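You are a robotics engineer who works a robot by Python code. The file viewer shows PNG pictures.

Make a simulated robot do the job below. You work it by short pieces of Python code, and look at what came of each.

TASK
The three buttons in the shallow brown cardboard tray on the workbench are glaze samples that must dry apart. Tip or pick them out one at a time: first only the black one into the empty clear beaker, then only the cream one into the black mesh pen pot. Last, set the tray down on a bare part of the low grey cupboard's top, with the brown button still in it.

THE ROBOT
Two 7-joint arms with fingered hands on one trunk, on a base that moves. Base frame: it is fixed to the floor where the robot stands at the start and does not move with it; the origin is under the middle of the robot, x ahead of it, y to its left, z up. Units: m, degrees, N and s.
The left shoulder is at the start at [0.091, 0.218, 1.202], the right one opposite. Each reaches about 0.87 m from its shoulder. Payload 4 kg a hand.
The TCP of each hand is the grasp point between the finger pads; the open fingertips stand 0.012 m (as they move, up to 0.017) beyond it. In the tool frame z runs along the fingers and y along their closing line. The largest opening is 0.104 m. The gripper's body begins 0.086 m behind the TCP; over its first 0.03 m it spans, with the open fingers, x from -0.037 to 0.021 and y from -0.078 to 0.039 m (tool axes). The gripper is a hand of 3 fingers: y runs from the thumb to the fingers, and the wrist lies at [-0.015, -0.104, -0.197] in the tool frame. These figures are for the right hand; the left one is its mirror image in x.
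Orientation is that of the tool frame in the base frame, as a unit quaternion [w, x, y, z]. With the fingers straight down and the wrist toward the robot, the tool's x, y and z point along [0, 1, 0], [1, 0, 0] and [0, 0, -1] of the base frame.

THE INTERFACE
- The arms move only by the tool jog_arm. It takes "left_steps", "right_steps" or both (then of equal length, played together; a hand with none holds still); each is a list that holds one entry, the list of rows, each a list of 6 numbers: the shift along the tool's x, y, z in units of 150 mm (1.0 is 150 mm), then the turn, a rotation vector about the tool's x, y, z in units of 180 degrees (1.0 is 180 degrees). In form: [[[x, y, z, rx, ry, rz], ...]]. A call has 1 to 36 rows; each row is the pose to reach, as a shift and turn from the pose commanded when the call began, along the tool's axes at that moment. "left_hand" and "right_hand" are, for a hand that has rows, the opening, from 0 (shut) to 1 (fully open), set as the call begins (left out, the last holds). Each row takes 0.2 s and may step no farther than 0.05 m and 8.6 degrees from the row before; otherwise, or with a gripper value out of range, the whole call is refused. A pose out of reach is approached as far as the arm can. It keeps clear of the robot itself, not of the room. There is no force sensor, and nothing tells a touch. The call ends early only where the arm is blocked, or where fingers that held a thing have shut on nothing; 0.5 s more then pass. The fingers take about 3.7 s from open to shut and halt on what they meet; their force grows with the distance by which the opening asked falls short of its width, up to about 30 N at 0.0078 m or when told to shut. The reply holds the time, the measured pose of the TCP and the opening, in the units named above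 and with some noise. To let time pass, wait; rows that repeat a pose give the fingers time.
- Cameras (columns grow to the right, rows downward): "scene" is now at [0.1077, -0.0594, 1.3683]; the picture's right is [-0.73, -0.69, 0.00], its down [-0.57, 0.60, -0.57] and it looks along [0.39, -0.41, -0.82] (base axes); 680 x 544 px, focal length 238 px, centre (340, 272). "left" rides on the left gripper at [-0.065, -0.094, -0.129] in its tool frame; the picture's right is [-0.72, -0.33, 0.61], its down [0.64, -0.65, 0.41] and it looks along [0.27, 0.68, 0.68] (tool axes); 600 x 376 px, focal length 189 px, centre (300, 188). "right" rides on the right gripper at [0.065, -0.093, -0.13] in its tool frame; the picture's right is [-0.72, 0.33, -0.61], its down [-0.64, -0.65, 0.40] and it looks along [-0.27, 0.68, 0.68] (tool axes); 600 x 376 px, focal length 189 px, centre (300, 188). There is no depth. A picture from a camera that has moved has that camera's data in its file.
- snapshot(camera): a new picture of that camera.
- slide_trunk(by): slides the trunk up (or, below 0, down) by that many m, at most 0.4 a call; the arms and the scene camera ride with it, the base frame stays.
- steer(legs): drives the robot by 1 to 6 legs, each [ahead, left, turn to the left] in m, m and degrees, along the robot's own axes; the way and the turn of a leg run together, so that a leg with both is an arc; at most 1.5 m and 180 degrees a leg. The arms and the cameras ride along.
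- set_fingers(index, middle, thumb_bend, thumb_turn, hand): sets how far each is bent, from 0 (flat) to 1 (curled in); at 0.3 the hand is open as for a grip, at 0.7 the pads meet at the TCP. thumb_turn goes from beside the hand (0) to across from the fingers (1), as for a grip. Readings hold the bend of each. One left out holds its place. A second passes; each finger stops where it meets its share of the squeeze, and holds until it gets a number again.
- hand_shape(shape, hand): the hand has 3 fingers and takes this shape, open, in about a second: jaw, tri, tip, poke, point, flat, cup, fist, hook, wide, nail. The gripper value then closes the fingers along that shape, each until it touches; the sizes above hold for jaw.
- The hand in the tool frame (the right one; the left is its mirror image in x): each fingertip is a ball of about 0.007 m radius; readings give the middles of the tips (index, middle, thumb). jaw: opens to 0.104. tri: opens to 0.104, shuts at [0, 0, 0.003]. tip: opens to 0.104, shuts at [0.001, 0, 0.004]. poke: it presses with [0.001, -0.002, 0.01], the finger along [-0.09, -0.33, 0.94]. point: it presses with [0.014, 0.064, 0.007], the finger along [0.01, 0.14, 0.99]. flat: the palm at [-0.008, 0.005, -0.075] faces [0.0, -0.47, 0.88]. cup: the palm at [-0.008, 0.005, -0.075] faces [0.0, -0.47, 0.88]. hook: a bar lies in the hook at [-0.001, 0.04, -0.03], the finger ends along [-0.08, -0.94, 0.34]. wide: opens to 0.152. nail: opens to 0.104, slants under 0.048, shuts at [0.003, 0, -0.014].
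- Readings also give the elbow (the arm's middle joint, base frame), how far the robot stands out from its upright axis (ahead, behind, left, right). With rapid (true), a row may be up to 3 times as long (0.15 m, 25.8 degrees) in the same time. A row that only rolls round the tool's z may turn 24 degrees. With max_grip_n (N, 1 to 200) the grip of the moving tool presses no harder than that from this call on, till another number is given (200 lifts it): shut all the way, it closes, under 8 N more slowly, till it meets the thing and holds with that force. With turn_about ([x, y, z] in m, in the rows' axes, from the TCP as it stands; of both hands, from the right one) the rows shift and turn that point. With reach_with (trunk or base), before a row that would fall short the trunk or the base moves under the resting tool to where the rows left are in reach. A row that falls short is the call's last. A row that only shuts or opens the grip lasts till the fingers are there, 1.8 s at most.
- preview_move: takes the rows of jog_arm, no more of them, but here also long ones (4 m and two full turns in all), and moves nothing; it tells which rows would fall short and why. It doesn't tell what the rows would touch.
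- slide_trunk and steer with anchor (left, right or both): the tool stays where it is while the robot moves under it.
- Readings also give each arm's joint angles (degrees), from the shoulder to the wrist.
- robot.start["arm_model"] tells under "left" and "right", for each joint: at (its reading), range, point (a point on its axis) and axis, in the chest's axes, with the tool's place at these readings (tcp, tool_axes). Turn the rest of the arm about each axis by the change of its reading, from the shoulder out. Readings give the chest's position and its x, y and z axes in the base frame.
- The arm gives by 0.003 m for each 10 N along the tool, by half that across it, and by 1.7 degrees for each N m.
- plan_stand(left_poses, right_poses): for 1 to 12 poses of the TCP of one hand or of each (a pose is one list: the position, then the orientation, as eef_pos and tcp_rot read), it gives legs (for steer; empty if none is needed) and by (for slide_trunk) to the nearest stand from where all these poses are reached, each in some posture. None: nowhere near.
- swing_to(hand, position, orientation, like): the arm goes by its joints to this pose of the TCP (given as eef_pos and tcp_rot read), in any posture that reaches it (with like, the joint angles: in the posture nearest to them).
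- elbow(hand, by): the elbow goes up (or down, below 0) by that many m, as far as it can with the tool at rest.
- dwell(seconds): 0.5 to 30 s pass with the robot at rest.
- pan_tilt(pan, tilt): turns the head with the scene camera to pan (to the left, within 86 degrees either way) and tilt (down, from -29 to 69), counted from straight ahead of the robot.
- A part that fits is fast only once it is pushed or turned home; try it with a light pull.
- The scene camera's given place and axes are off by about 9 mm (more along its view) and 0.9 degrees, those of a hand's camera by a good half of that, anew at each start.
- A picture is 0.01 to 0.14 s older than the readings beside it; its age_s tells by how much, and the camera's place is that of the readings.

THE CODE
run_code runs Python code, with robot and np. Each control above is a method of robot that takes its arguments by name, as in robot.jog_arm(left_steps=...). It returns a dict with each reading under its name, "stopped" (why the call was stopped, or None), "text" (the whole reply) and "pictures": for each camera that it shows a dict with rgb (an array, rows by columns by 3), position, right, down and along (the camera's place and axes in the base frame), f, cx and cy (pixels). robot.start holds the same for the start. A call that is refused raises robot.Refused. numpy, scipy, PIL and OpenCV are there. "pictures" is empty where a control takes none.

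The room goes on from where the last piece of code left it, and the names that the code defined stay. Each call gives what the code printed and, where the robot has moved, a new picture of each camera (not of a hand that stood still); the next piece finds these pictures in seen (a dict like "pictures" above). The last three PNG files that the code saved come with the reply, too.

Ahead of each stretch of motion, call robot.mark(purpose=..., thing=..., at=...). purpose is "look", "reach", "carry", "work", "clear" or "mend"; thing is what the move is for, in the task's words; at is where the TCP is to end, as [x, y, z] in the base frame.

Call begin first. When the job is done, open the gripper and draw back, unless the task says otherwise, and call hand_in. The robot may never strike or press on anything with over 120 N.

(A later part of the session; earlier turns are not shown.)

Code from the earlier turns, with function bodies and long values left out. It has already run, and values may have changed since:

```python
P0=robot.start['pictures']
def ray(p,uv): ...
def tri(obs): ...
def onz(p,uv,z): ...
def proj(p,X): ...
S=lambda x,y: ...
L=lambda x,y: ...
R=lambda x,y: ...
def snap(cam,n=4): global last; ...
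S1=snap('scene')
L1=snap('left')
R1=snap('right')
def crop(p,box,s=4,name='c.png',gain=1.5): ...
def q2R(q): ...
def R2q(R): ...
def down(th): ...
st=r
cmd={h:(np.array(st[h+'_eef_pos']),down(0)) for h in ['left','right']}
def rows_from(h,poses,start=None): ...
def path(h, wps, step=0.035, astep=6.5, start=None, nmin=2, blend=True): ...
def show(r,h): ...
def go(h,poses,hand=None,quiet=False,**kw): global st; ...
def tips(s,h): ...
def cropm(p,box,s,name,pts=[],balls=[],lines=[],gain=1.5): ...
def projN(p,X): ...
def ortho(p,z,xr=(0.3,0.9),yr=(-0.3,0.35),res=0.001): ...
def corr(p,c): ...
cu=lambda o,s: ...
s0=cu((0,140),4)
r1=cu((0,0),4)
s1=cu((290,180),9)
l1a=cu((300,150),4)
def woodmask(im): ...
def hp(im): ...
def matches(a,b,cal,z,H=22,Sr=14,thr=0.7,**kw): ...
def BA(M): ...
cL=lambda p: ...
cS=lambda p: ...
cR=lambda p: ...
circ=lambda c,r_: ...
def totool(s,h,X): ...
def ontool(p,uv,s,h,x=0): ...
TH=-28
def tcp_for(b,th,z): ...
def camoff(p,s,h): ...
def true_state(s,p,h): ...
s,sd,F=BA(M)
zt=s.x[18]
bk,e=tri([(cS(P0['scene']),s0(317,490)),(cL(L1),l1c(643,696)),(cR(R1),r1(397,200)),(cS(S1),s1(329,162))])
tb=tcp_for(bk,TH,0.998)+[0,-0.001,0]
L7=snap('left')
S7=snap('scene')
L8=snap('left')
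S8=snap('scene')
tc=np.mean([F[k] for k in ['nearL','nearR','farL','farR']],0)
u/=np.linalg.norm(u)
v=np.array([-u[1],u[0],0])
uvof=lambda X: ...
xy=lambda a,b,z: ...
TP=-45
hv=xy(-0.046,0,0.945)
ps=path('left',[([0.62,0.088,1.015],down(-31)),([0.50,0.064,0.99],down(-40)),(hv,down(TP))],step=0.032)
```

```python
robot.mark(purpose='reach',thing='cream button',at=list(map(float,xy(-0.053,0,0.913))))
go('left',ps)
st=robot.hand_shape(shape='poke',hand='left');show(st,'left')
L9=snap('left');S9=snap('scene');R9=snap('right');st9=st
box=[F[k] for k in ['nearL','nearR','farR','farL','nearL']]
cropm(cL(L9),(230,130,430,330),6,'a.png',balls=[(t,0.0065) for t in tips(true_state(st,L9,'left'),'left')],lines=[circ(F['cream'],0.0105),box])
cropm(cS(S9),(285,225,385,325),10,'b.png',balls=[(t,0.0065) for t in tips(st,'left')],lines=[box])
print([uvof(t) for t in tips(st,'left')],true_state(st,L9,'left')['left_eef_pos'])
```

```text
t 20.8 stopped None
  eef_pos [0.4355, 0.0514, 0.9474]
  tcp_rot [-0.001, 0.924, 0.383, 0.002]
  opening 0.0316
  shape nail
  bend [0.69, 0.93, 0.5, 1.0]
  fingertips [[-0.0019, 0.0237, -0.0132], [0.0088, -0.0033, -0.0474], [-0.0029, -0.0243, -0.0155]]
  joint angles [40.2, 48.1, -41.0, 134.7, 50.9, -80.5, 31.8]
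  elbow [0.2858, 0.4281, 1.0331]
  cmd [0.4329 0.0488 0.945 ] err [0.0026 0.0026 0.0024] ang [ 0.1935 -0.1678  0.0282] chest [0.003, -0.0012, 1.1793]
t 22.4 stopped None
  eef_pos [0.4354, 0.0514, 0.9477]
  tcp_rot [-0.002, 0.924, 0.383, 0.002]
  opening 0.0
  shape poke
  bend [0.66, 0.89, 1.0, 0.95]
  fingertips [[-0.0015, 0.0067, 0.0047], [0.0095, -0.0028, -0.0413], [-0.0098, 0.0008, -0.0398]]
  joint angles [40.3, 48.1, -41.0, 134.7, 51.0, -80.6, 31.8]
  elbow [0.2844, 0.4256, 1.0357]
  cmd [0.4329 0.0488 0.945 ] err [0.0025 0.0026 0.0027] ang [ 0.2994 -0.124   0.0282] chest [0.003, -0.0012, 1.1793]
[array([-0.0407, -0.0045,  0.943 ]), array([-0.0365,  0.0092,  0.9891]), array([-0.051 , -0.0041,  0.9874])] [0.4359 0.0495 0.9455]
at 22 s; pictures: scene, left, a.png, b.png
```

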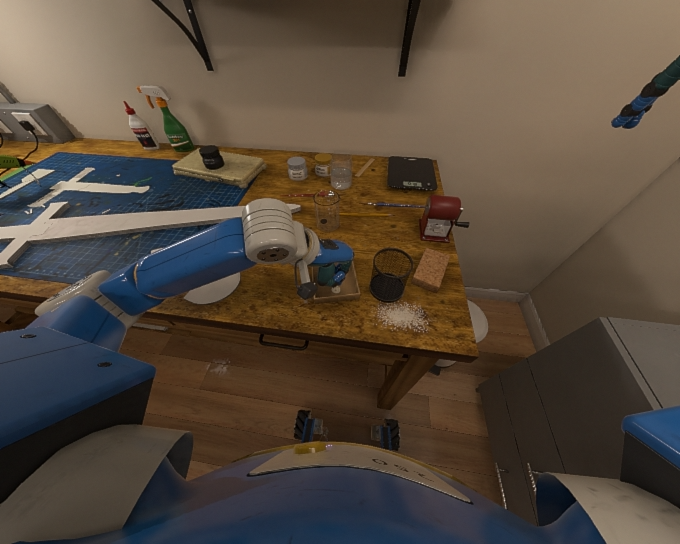

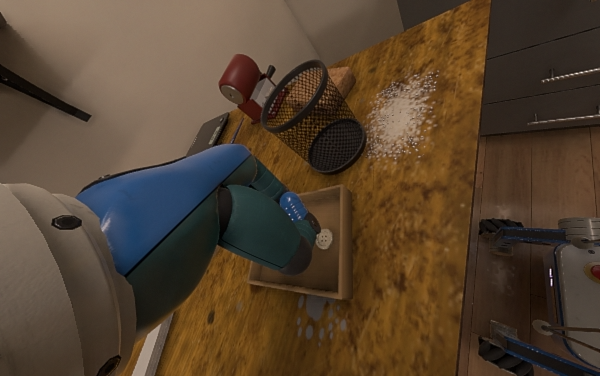

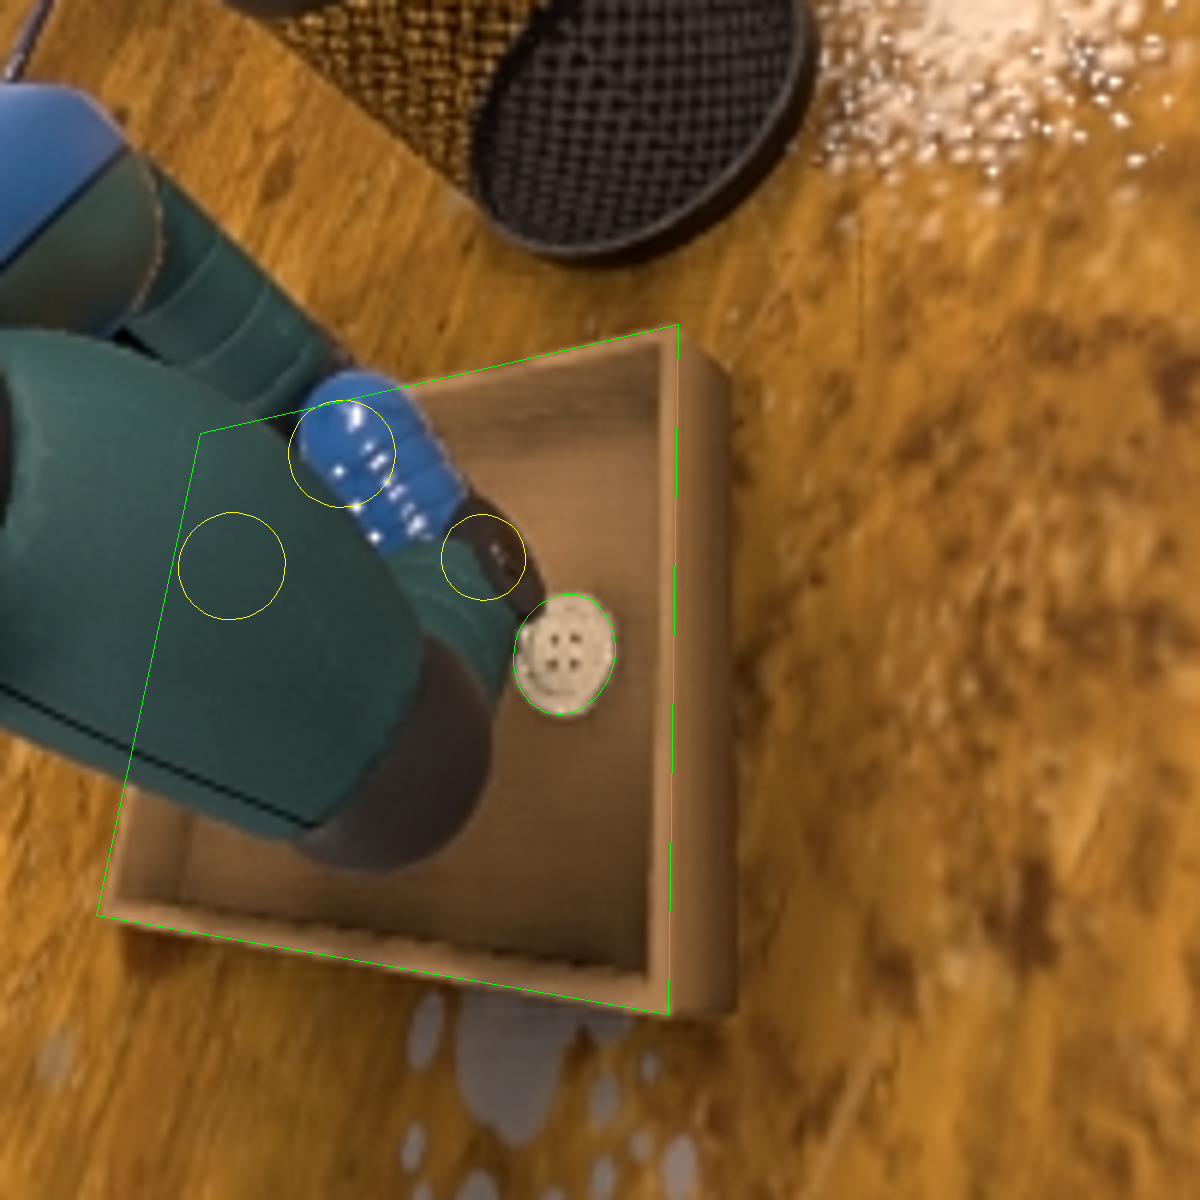

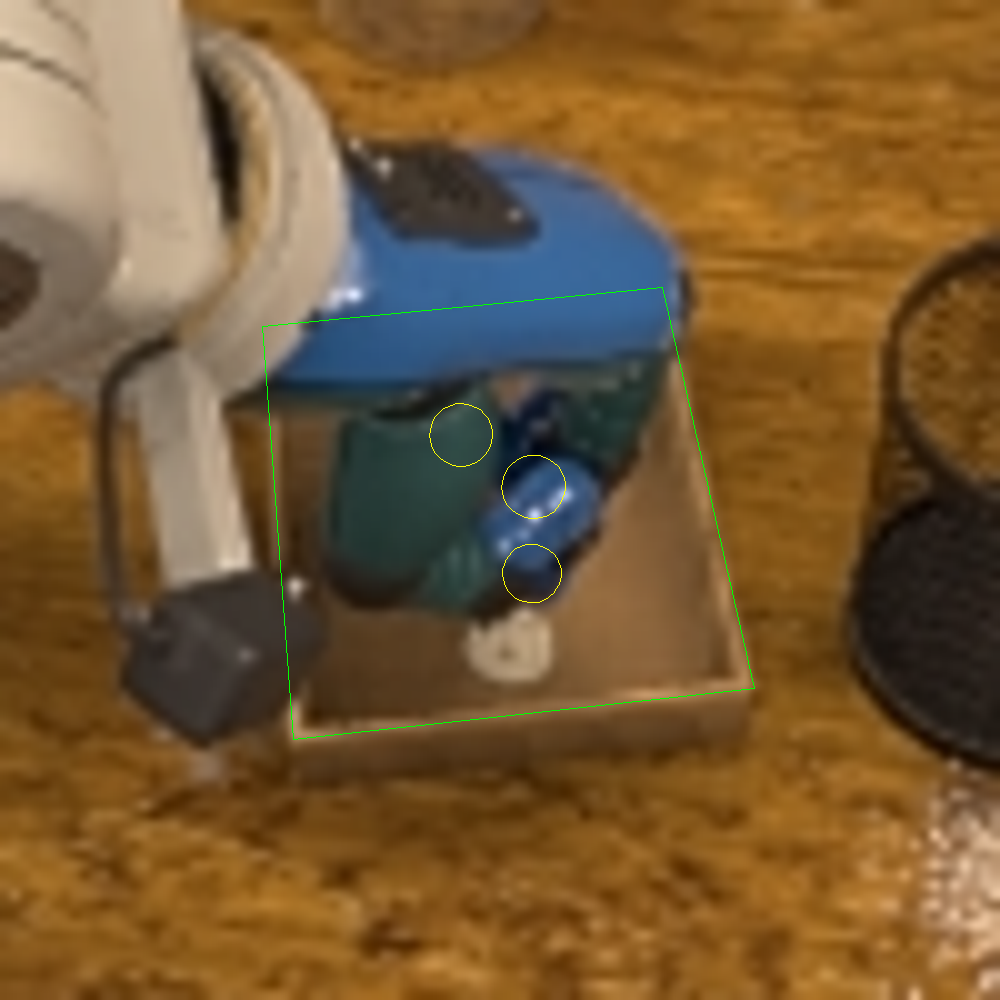

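```python
pv=robot.preview_move(left_steps=[[[0,0,0,0,0,0]]]);print(pv)
print(cmd['left'][0]+cmd['left'][1].apply(np.array(st['left_fingertips'])))
t9=true_state(st,L9,'left');print([uvof(t) for t in tips(t9,'left')])
l9=cu((230,130),6)
print('wall inner',uvof(onz(cL(L9),l9(655,650),0.9197)),'outer',uvof(onz(cL(L9),l9(675,650),0.9197)),'cream',uvof(onz(cL(L9),l9(565,653),0.9045)))
print('thumb knuckle',totool(st,'left',tri([(cL(L9),l9(505,555)),(cS(S9),(285+51.5,225+58.5))])[0]))
cropm(cR(R9),(0,20,160,200),6,'a.png',balls=[(t,0.0065) for t in tips(st,'left')])
```

```text
{'stopped': None, 'text': 'every row is in reach\nleft fingertips at the last pose, as now bent (base frame): [[0.438, 0.044, 0.941], [0.438, 0.058, 0.987], [0.428, 0.042, 0.985]]', 'every row is in reach': '', 'left fingertips at the last pose, as now bent (base frame)': [[0.438, 0.044, 0.941], [0.438, 0.058, 0.987], [0.428, 0.042, 0.985]], 'pictures': {}}
[[0.4366 0.043  0.9403]
 [0.4376 0.0575 0.9863]
 [0.4265 0.0413 0.9848]]
[array([-0.0406, -0.0064,  0.9408]), array([-0.0364,  0.0073,  0.9869]), array([-0.0509, -0.006 ,  0.9853])]
wall inner [-0.059   0.0038  0.9197] outer [-0.0624  0.0039  0.9197] cream [-0.0334  0.0001  0.9045]
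thumb knuckle [-0.0143 -0.008  -0.016 ]
at 22 s; pictures: scene, a.png
```

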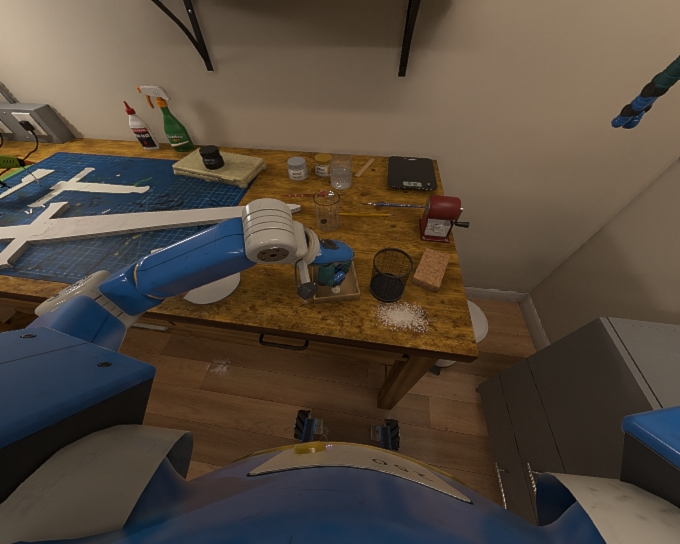

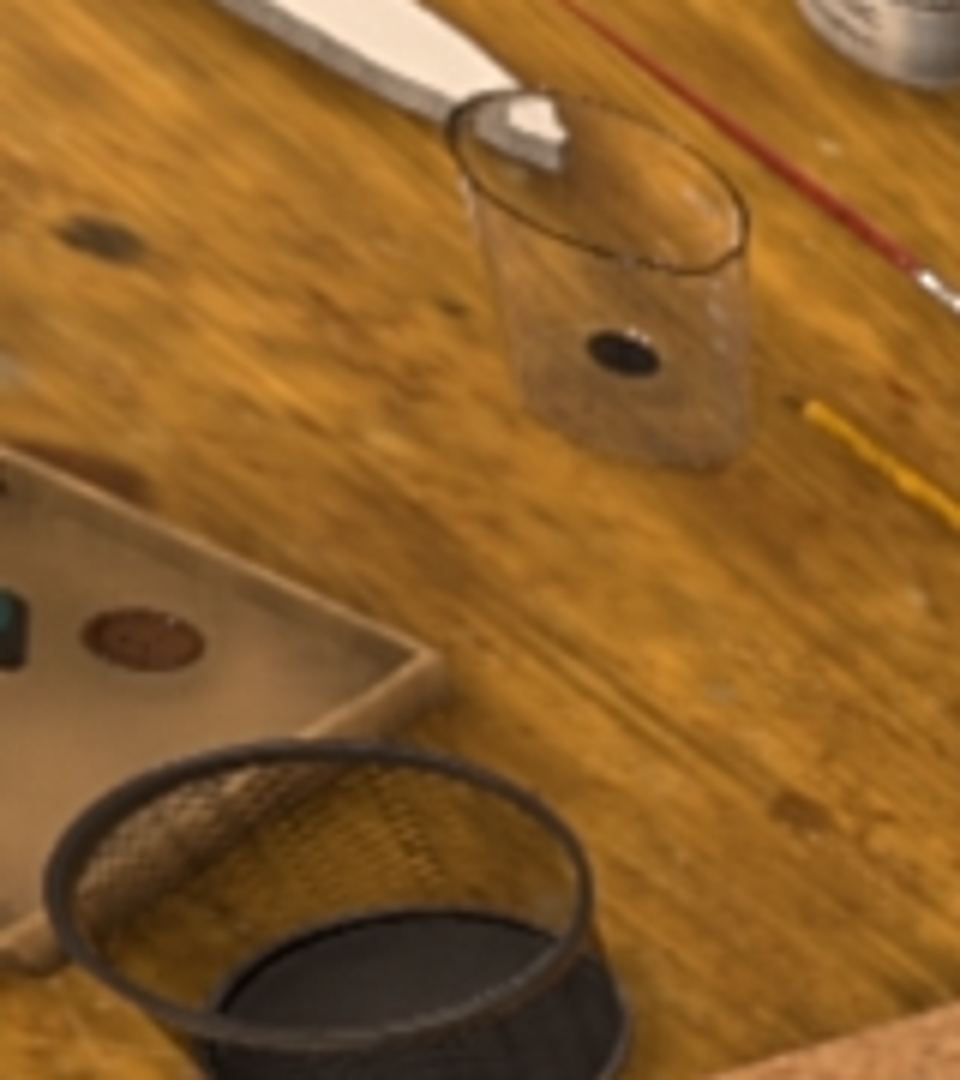

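```python
p,Rr=cmd['left'];e0=np.array(st['left_eef_pos'])-p
D=lambda a,b,c:(p+a*u+b*v+np.array([0,0,c]),Rr)
go('left',[D(-0.003,0.003,-0.005),D(-0.008,0.006,-0.014),D(-0.0098,0.006,-0.023),D(-0.0106,0.006,-0.0295),D(-0.0106,0.006,-0.0325)])
L10=snap('left');print([uvof(t) for t in tips(st,'left')][0])
cropm(cL(L10),(230,130,430,330),5,'a.png',balls=[(tips(true_state(st,L10,'left'),'left')[0],0.0065)],lines=[circ(F['cream'],0.0105),box])
e1=np.array(st['left_eef_pos'])-cmd['left'][0]
if abs(e1[2]-e0[2])<0.0012:
    robot.mark(purpose='work',thing='cream button',at=list(map(float,D(0.018,0.006,-0.0325)[0])))
    go('left',[D(a,0.006,-0.0325) for a in [-0.008,-0.004,0.001,0.006,0.011,0.0155,0.018]])
    L11=snap('left');S11=snap('scene');print([uvof(t) for t in tips(st,'left')][0])
    cropm(cL(L11),(230,130,430,330),5,'b.png',balls=[(tips(true_state(st,L11,'left'),'left')[0],0.0065)],lines=[circ(F['cream'],0.0105),box])
    cropm(cS(S11),(285,225,385,325),10,'c.png',lines=[box])
```

```text
t 23.7 stopped None
  eef_pos [0.4237, 0.0536, 0.9143]
  tcp_rot [-0.001, 0.924, 0.384, 0.002]
  opening 0.0
  shape poke
  bend [0.71, 0.93, 1.0, 1.0]
  fingertips [[-0.0033, 0.0002, 0.0026], [0.0084, -0.0044, -0.0475], [-0.0061, -0.0034, -0.0414]]
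  joint angles [35.6, 48.8, -43.5, 135.7, 46.0, -77.5, 31.3]
  elbow [0.2658, 0.4317, 1.0196]
  cmd [0.4212 0.0522 0.9125] err [0.0025 0.0014 0.0018] ang [ 0.1935 -0.1678  0.134 ] chest [0.0027, -0.0011, 1.1794]
[-0.0565  0.0049  0.9117]
t 25.5 stopped None
  eef_pos [0.4497, 0.06, 0.9153]
  tcp_rot [-0.001, 0.924, 0.383, 0.001]
  opening 0.0
  shape poke
  bend [0.71, 0.93, 1.0, 1.0]
  fingertips [[-0.002, -0.0007, 0.0026], [0.0084, -0.0044, -0.0475], [-0.0061, -0.0034, -0.0414]]
  joint angles [36.9, 49.1, -42.4, 130.8, 48.8, -75.0, 27.6]
  elbow [0.2681, 0.4317, 1.0245]
  cmd [0.4491 0.0587 0.9125] err [0.0006 0.0013 0.0028] ang [ 0.1497 -0.062   0.0282] chest [0.0007, -0.0009, 1.1789]
[-0.0291  0.0067  0.9127]
at 26 s; pictures: scene, left, a.png, b.png, c.png
```

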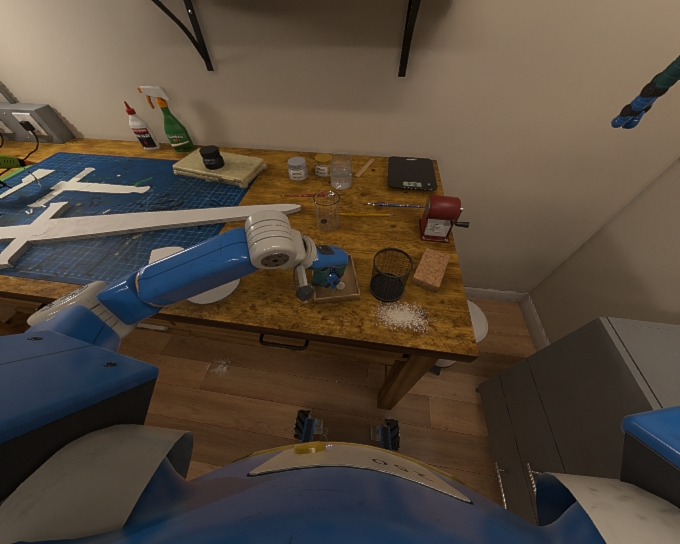

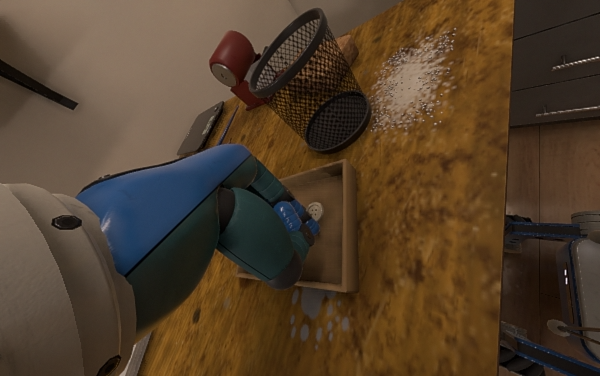

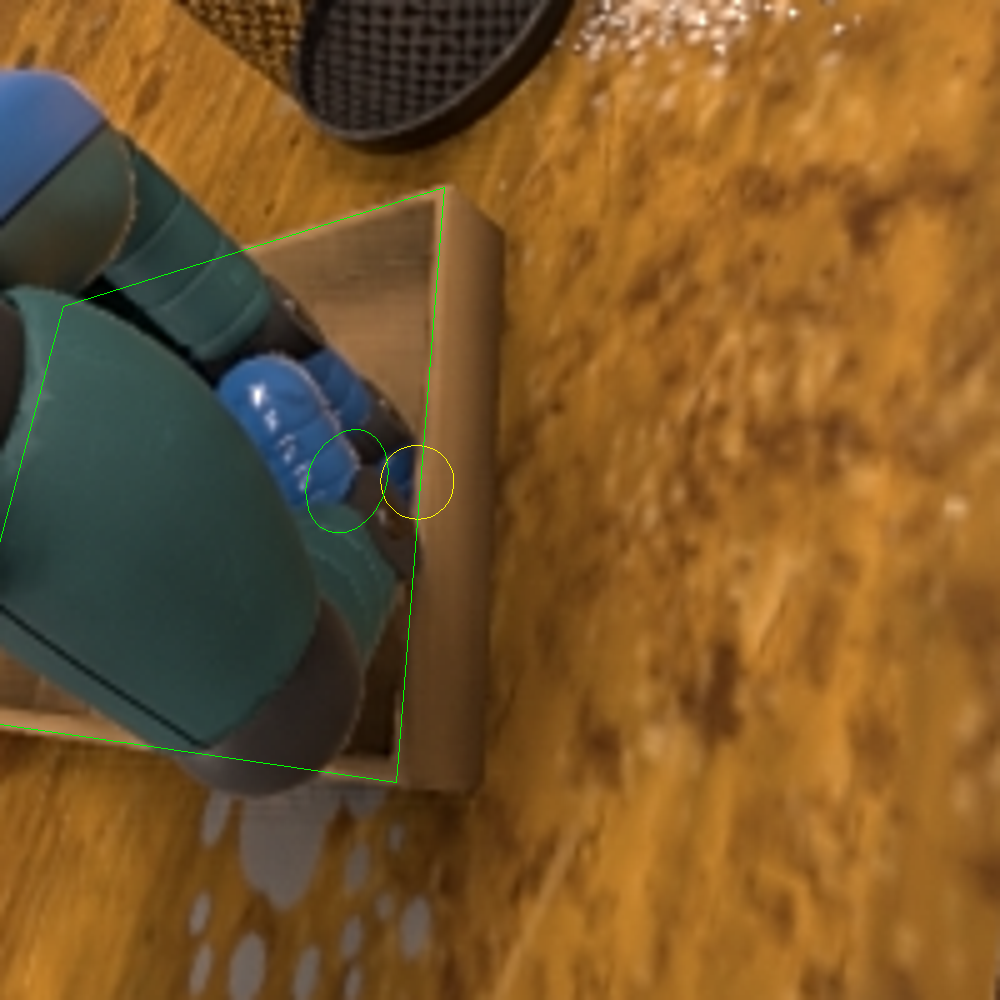

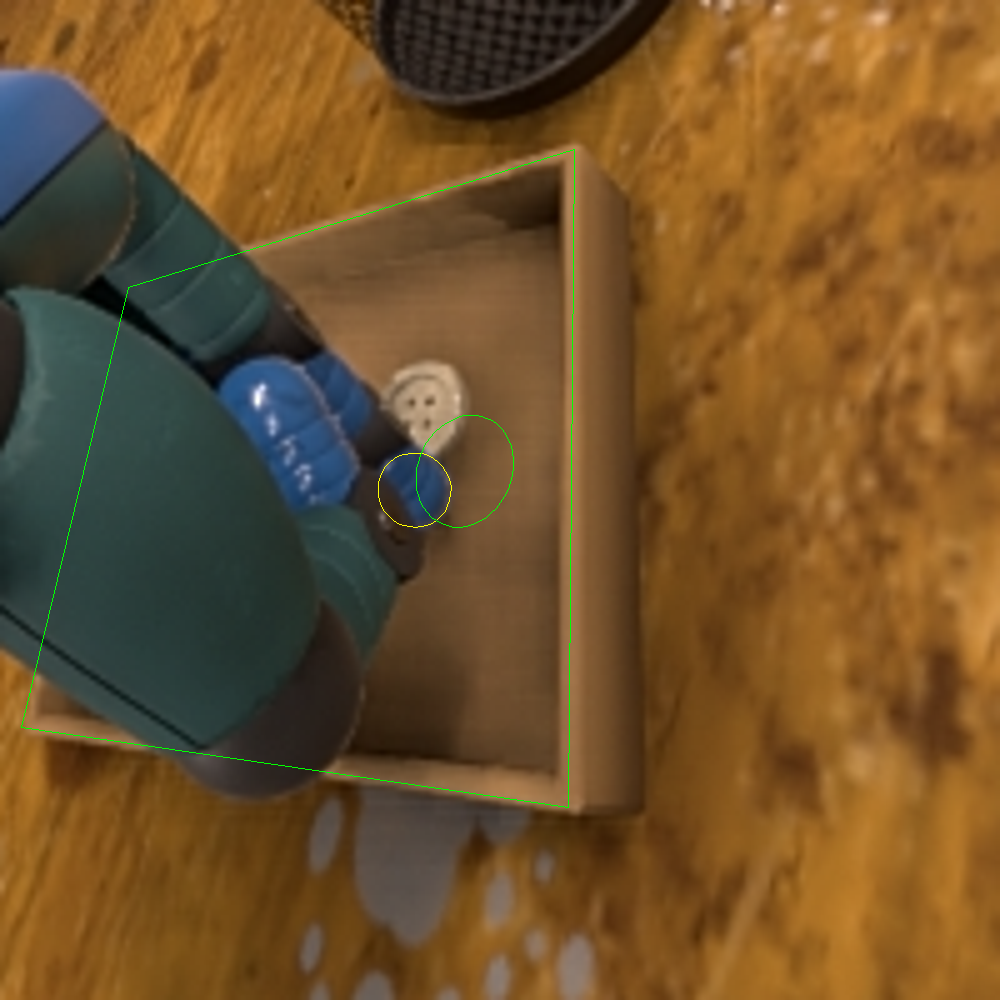

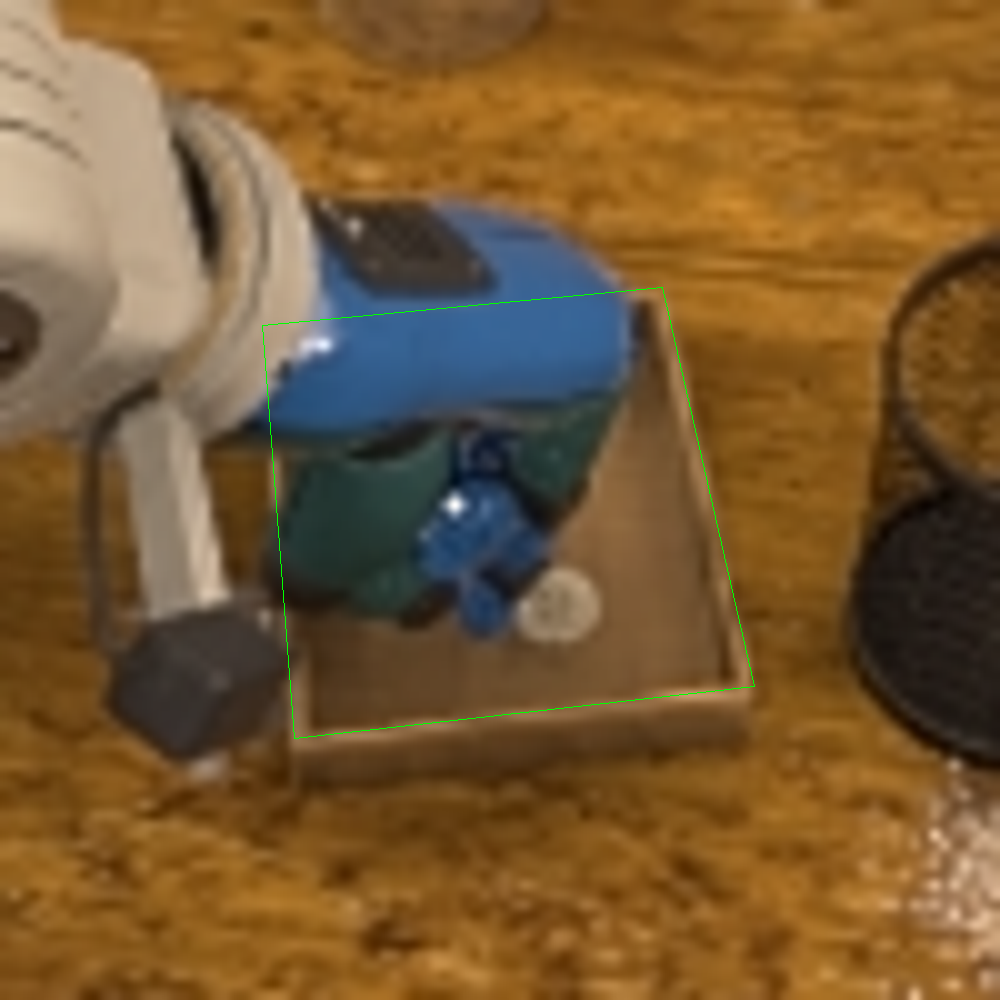

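```python
l11=cu((230,130),5);s11=cu((285,225),10)
for n,a,b in [('cream',(420,413),(558,605)),('ball',(419,484),(484,607)),('nearR',(580,145),(753,694)),('nearL',(578,812),(295,746))]:
    X,e=tri([(cL(L11),l11(*a)),(cS(S11),s11(*b))]);z={'cream':0.9045,'ball':0.911}.get(n,0.9197)
    print(n,uvof(X),e,uvof(onz(cL(L11),l11(*a),z)),uvof(onz(cS(S11),s11(*b),z)))
print(uvof(tips(true_state(st,L11,'left'),'left')[0]))
print(uvof(onz(cL(L11),l11(24,728),0.9197)))
```

```text
cream [-0.0223 -0.0124  0.9038] [np.float64(0.0005), np.float64(0.0005)] [-0.0222 -0.0122  0.9045] [-0.0234 -0.0124  0.9045]
ball [-0.0315  0.006   0.9174] [np.float64(0.0008), np.float64(0.0008)] [-0.0278  0.0041  0.911 ] [-0.026   0.0057  0.911 ]
nearR [-0.0646 -0.0511  0.9209] [np.float64(0.0005), np.float64(0.0005)] [-0.0635 -0.0524  0.9197] [-0.0644 -0.0512  0.9197]
nearL [-0.0612  0.0525  0.9156] [np.float64(0.0001), np.float64(0.0001)] [-0.0632  0.0524  0.9197] [-0.0638  0.0522  0.9197]
[-0.0285  0.0058  0.9132]
[0.0622 0.0517 0.9197]
at 26 s; pictures: none, as the robot has not moved
```

```python
p,Rr=cmd['left'];b0=np.array([-0.0285,0.0058]);cb=np.array([-0.0225,-0.0123]);dr=np.array([0.826,0.563])
B=lambda q,dz:(p+(q[0]-b0[0])*u+(q[1]-b0[1])*v+np.array([0,0,dz]),Rr)
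ps=[B(cb+0.0225*np.array([np.cos(a),np.sin(a)]),dz) for a,dz in zip(np.radians([125,152,180,203,214]),[0,-0.001,-0.002,-0.003,-0.003])]
ps+=[B(cb+k*dr,-0.003) for k in [-0.020,-0.015,-0.010,-0.005,0,0.004,0.006]]
robot.mark(purpose='mend',thing='cream button',at=list(map(float,ps[-1][0])))
go('left',ps)
L12=snap('left');S12=snap('scene');print([uvof(t) for t in tips(st,'left')][0])
cropm(cL(L12),(230,130,430,330),5,'b.png',balls=[(tips(true_state(st,L12,'left'),'left')[0],0.0065)],lines=[circ(xy(-0.003,0,0.9045),0.0105),box])
cropm(cS(S12),(285,225,385,325),10,'c.png',lines=[box,circ(xy(-0.003,0,0.9045),0.0105)])
```

```text
t 28.6 stopped None
  eef_pos [0.4642, 0.0457, 0.9157]
  tcp_rot [0.001, 0.924, 0.383, 0.003]
  opening 0.0
  shape poke
  bend [0.7, 0.93, 1.0, 1.0]
  fingertips [[-0.0024, 0.0027, 0.0036], [0.0084, -0.0044, -0.0475], [-0.0061, -0.0034, -0.0414]]
  joint angles [38.9, 46.3, -43.4, 127.6, 48.3, -75.1, 27.3]
  elbow [0.2822, 0.4198, 1.024]
  cmd [0.4631 0.0468 0.9095] err [ 0.0011 -0.0011  0.0062] ang [ 0.0257 -0.3614  0.0282] chest [0.0005, -0.002, 1.1796]
[-0.0168 -0.0136  0.9121]
at 29 s; pictures: scene, left, b.png, c.png
```

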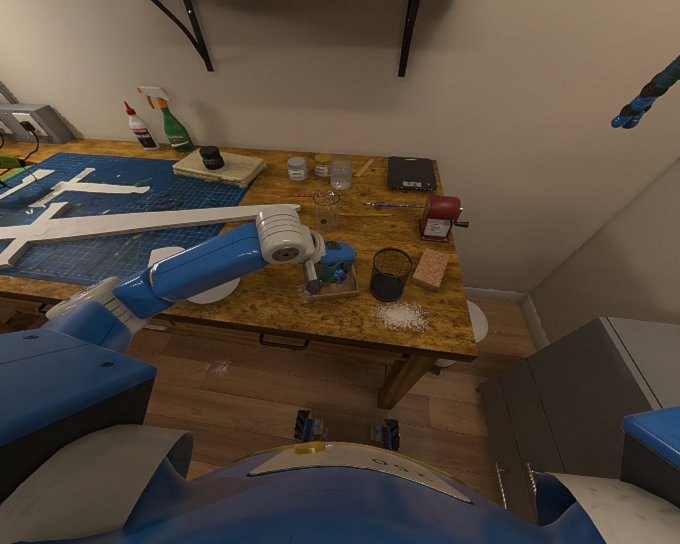

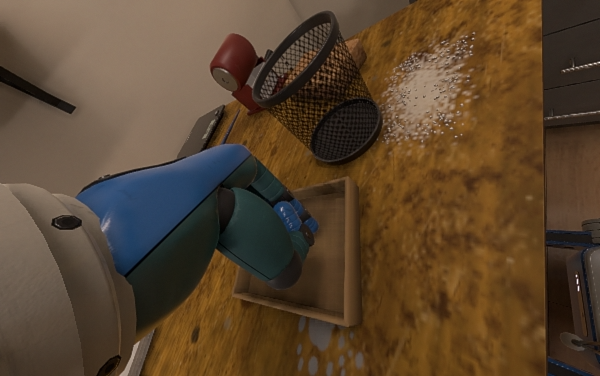

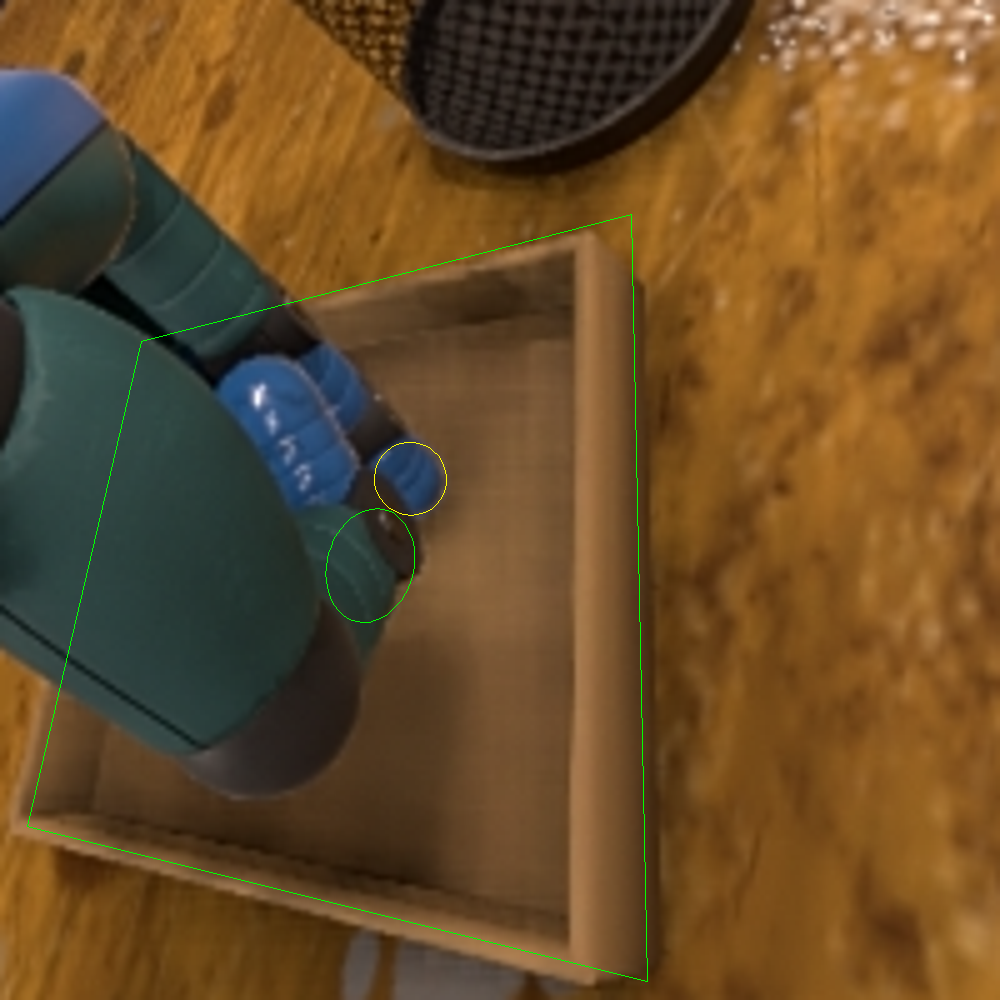

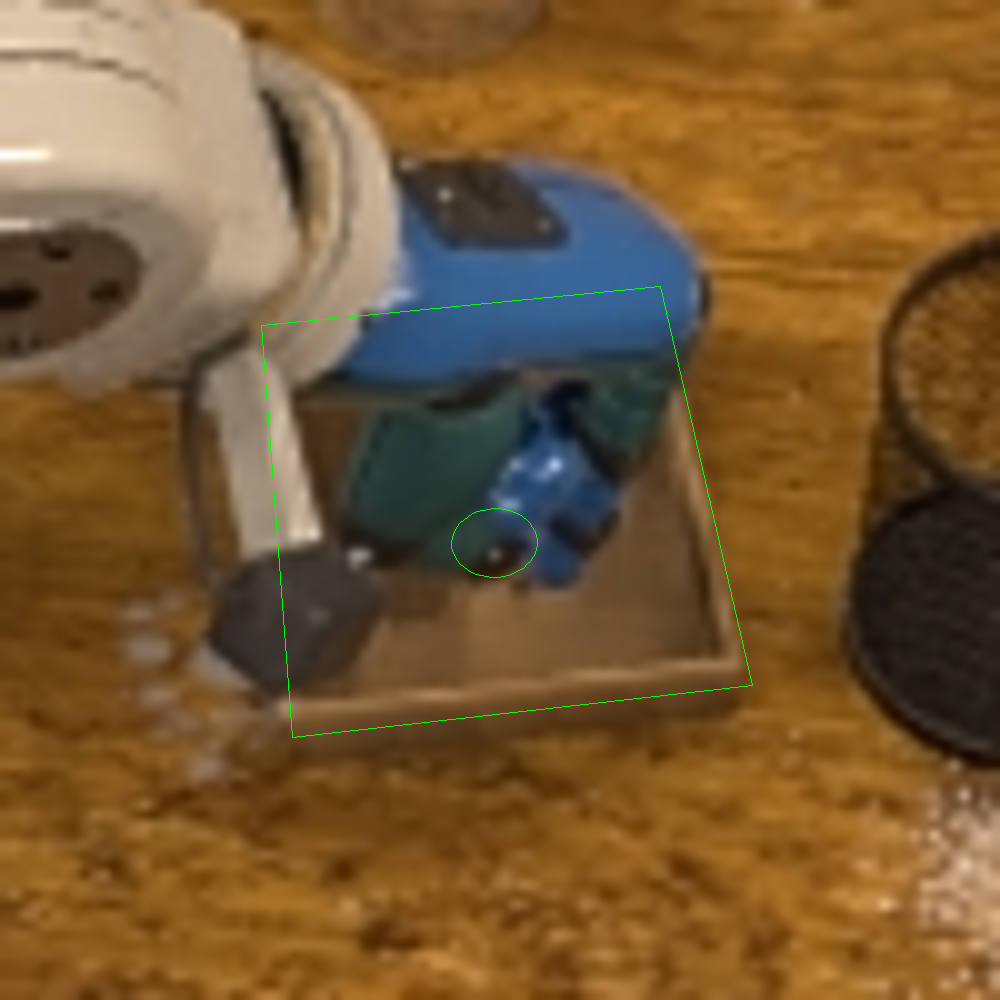

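```python
p,Rr=cmd['left']
robot.mark(purpose='reach',thing='cream button',at=list(map(float,xy(0,0,0.896))))
go('left',[(p+[0,0,0.006],Rr),(p+[0,0,0.014],Rr),(p+[0.002,0.002,0.026],down(-42)),(p+[0.006,0.006,0.034],down(-37)),(p+[0.008,0.008,0.036],down(-33))])
st=robot.hand_shape(shape='nail',hand='left');show(st,'left')
L13=snap('left');S13=snap('scene');R13=snap('right');st13=st
cropm(cL(L13),(230,150,430,350),6,'b.png',lines=[circ(xy(-0.003,0,0.9045),0.0105),box])
cropm(cS(S13),(285,225,385,325),10,'c.png',lines=[box,circ(xy(-0.003,0,0.9045),0.0105)])
```

```text
t 30.1 stopped None
  eef_pos [0.472, 0.0553, 0.9467]
  tcp_rot [-0.001, 0.879, 0.476, 0.0]
  opening 0.0
  shape poke
  bend [0.71, 0.93, 1.0, 1.0]
  fingertips [[-0.0028, 0.0008, 0.0024], [0.0084, -0.0044, -0.0475], [-0.0061, -0.0034, -0.0414]]
  joint angles [41.9, 45.4, -40.9, 130.0, 45.4, -84.5, 39.9]
  elbow [0.2946, 0.412, 1.0298]
  cmd [0.4711 0.0548 0.9455] err [0.0009 0.0005 0.0012] ang [ 0.1007  0.0547 -0.1267] chest [0.0029, -0.0007, 1.1785]
t 31.0 stopped None
  eef_pos [0.4716, 0.0553, 0.9468]
  tcp_rot [-0.001, 0.88, 0.475, 0.001]
  opening 0.1004
  shape nail
  bend [0.31, 0.93, 0.32, 0.97]
  fingertips [[-0.0002, 0.0577, 0.0021], [0.0084, -0.0044, -0.0475], [0.0004, -0.0568, 0.0017]]
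  joint angles [41.9, 45.4, -40.9, 130.1, 45.5, -84.5, 39.8]
  elbow [0.2932, 0.4109, 1.0314]
  cmd [0.4711 0.0548 0.9455] err [0.0005 0.0005 0.0013] ang [ 0.1554 -0.046  -0.2821] chest [0.0029, -0.0006, 1.1785]
at 31 s; pictures: scene, left, b.png, c.png
```

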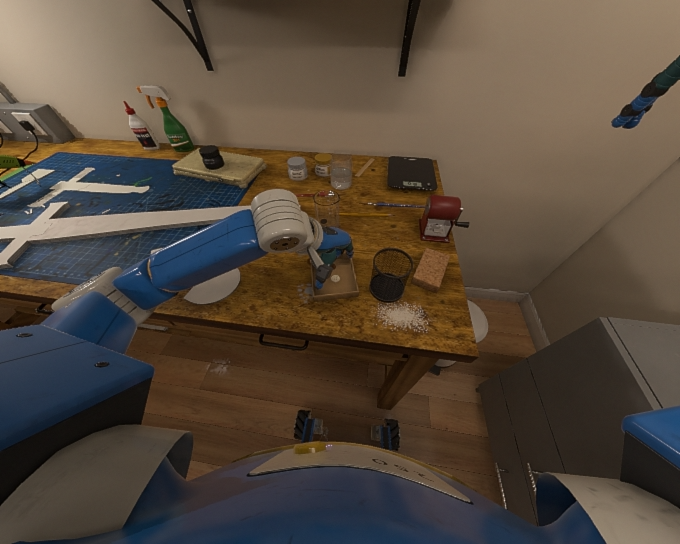

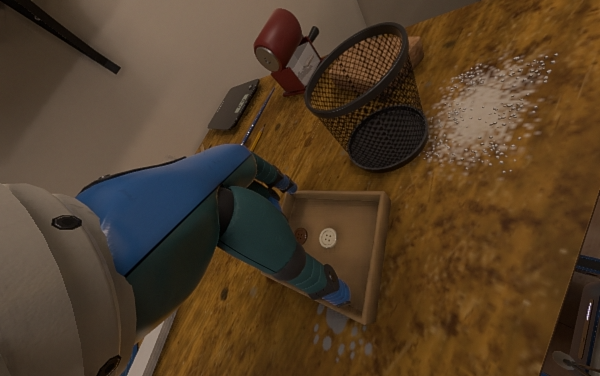

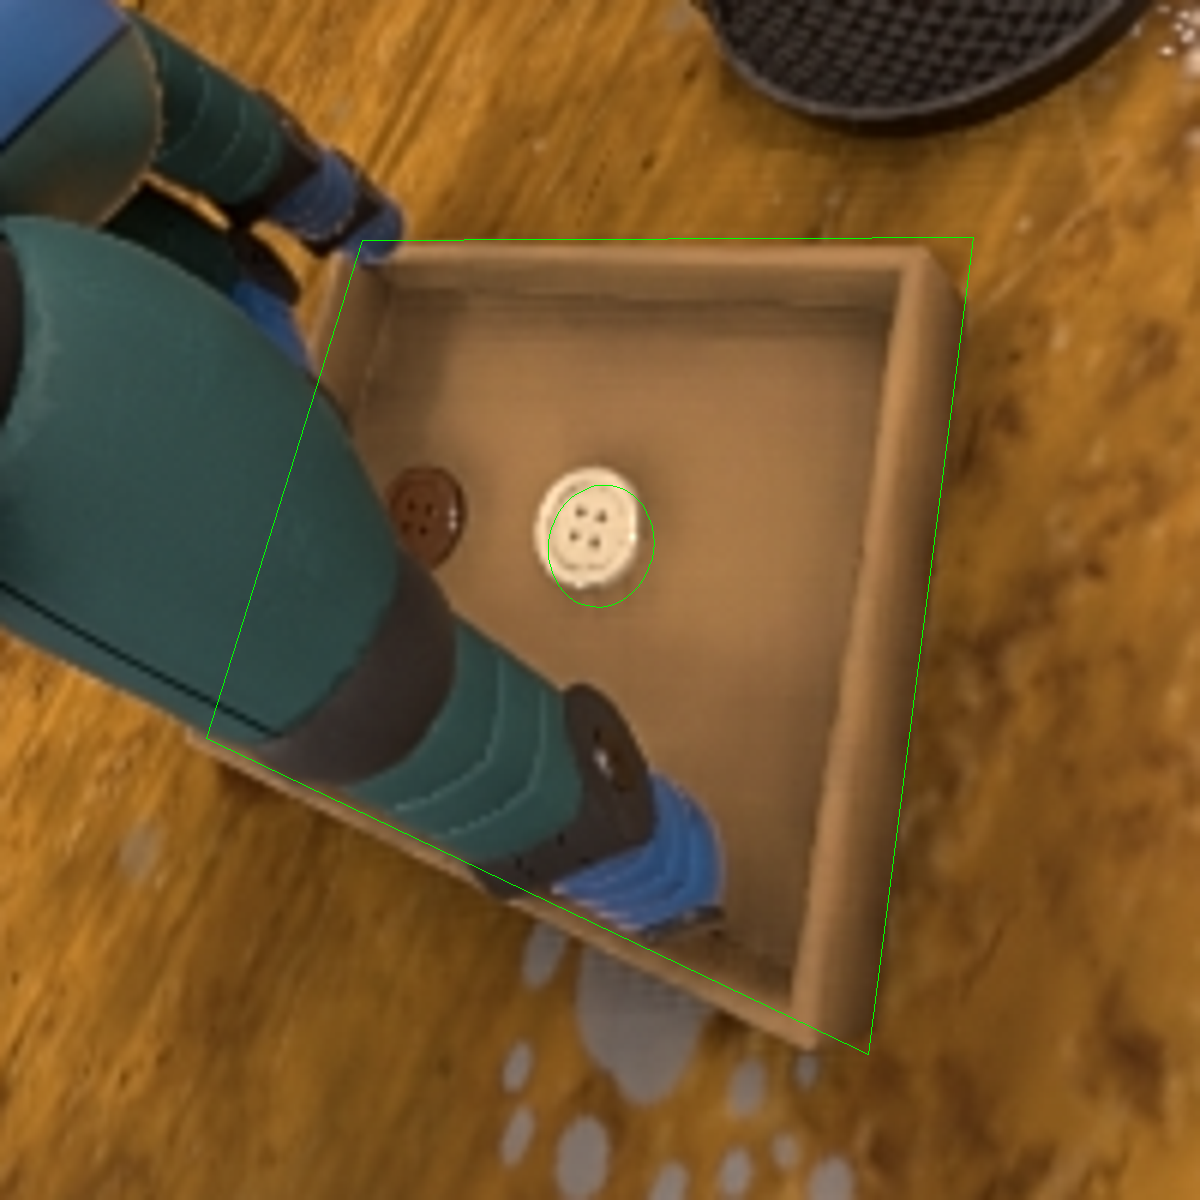

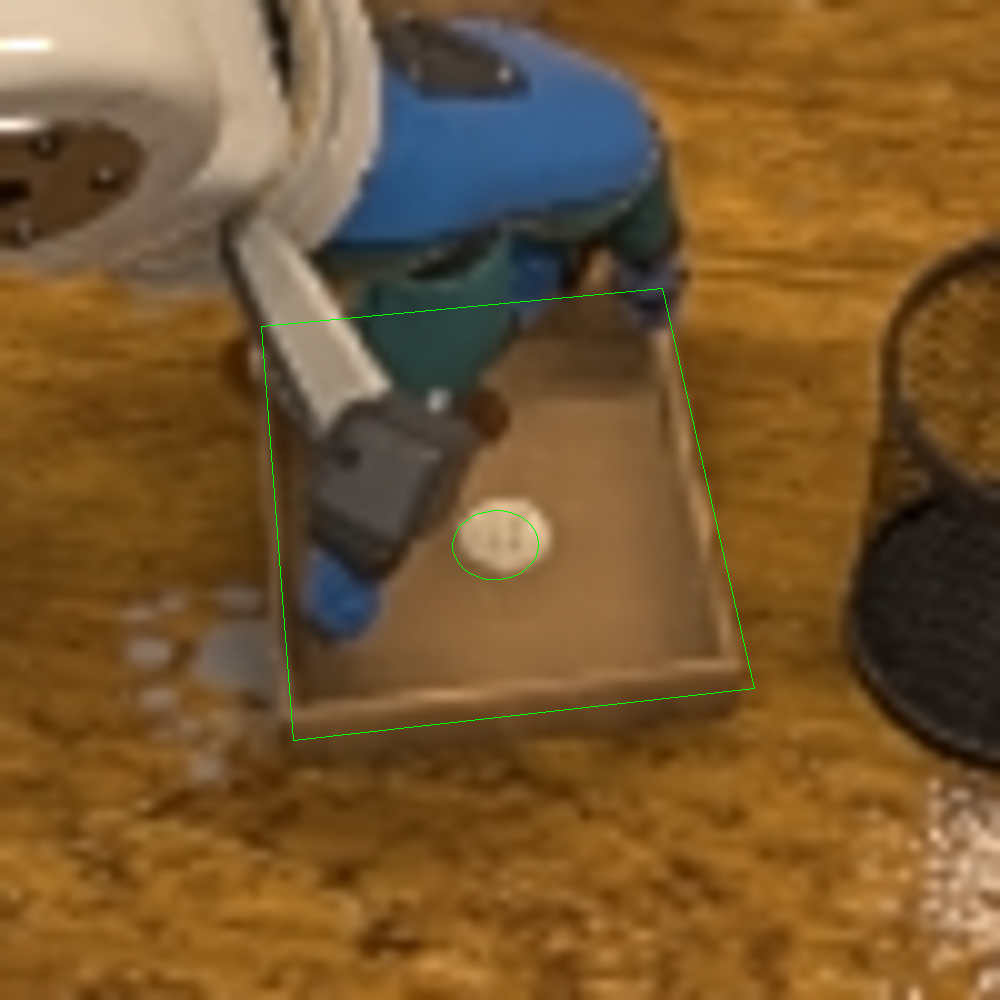

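```python
l13=cu((230,150),6);G={}
for n,a,b in [('cream',(588,527),(505,536)),('nearR',(927,247),(742,664)),('nearL',(812,1050),(283,719))]:
    X,e=tri([(cL(L13),l13(*a)),(cS(S13),s11(*b))]);z={'cream':0.9045}.get(n,0.9197)
    G[n]=(onz(cL(L13),l13(*a),z)+onz(cS(S13),s11(*b),z))/2
    print(n,uvof(X),e,uvof(onz(cL(L13),l13(*a),z)),uvof(onz(cS(S13),s11(*b),z)))
G['farL']=onz(cL(L13),l13(186,738),0.9197);G['brown']=onz(cL(L13),l13(420,519),0.9045)
print(uvof(G['farL']),uvof(G['brown']),G['cream'])
pot,e=tri([(cS(P0['scene']),s0(846,538)),(cL(L1),l1a(875,738)),(cR(R1),r1(209,674)),(cS(S1),s1(928,747))]);print(pot,e)
cropm(cL(L13),(280,0,460,190),6,'a.png',lines=[circ(pot,0.042),circ([pot[0],pot[1],zt+0.004],0.042)])
cropm(cS(S13),(355,235,425,310),10,'b.png',lines=[circ(pot,0.042),circ([pot[0],pot[1],zt+0.004],0.042)])
```

```text
cream [ 0.0037 -0.0032  0.8987] [np.float64(0.0001), np.float64(0.0001)] [ 0.0001 -0.0026  0.9045] [-0.0007 -0.0026  0.9045]
nearR [-0.0563 -0.0503  0.9203] [np.float64(0.0002), np.float64(0.0002)] [-0.0562 -0.0504  0.9197] [-0.0557 -0.0505  0.9197]
nearL [-0.0558  0.0542  0.9198] [np.float64(0.0003), np.float64(0.0003)] [-0.0556  0.0545  0.9197] [-0.0559  0.054   0.9197]
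[0.0685 0.0533 0.9197] [0.0383 0.0023 0.9045] [0.478  0.0566 0.9045]
[ 0.4585 -0.0676  0.9977] [np.float64(0.0007), np.float64(0.001), np.float64(0.0006), np.float64(0.0001)]
at 31 s; pictures: a.png, b.png
```

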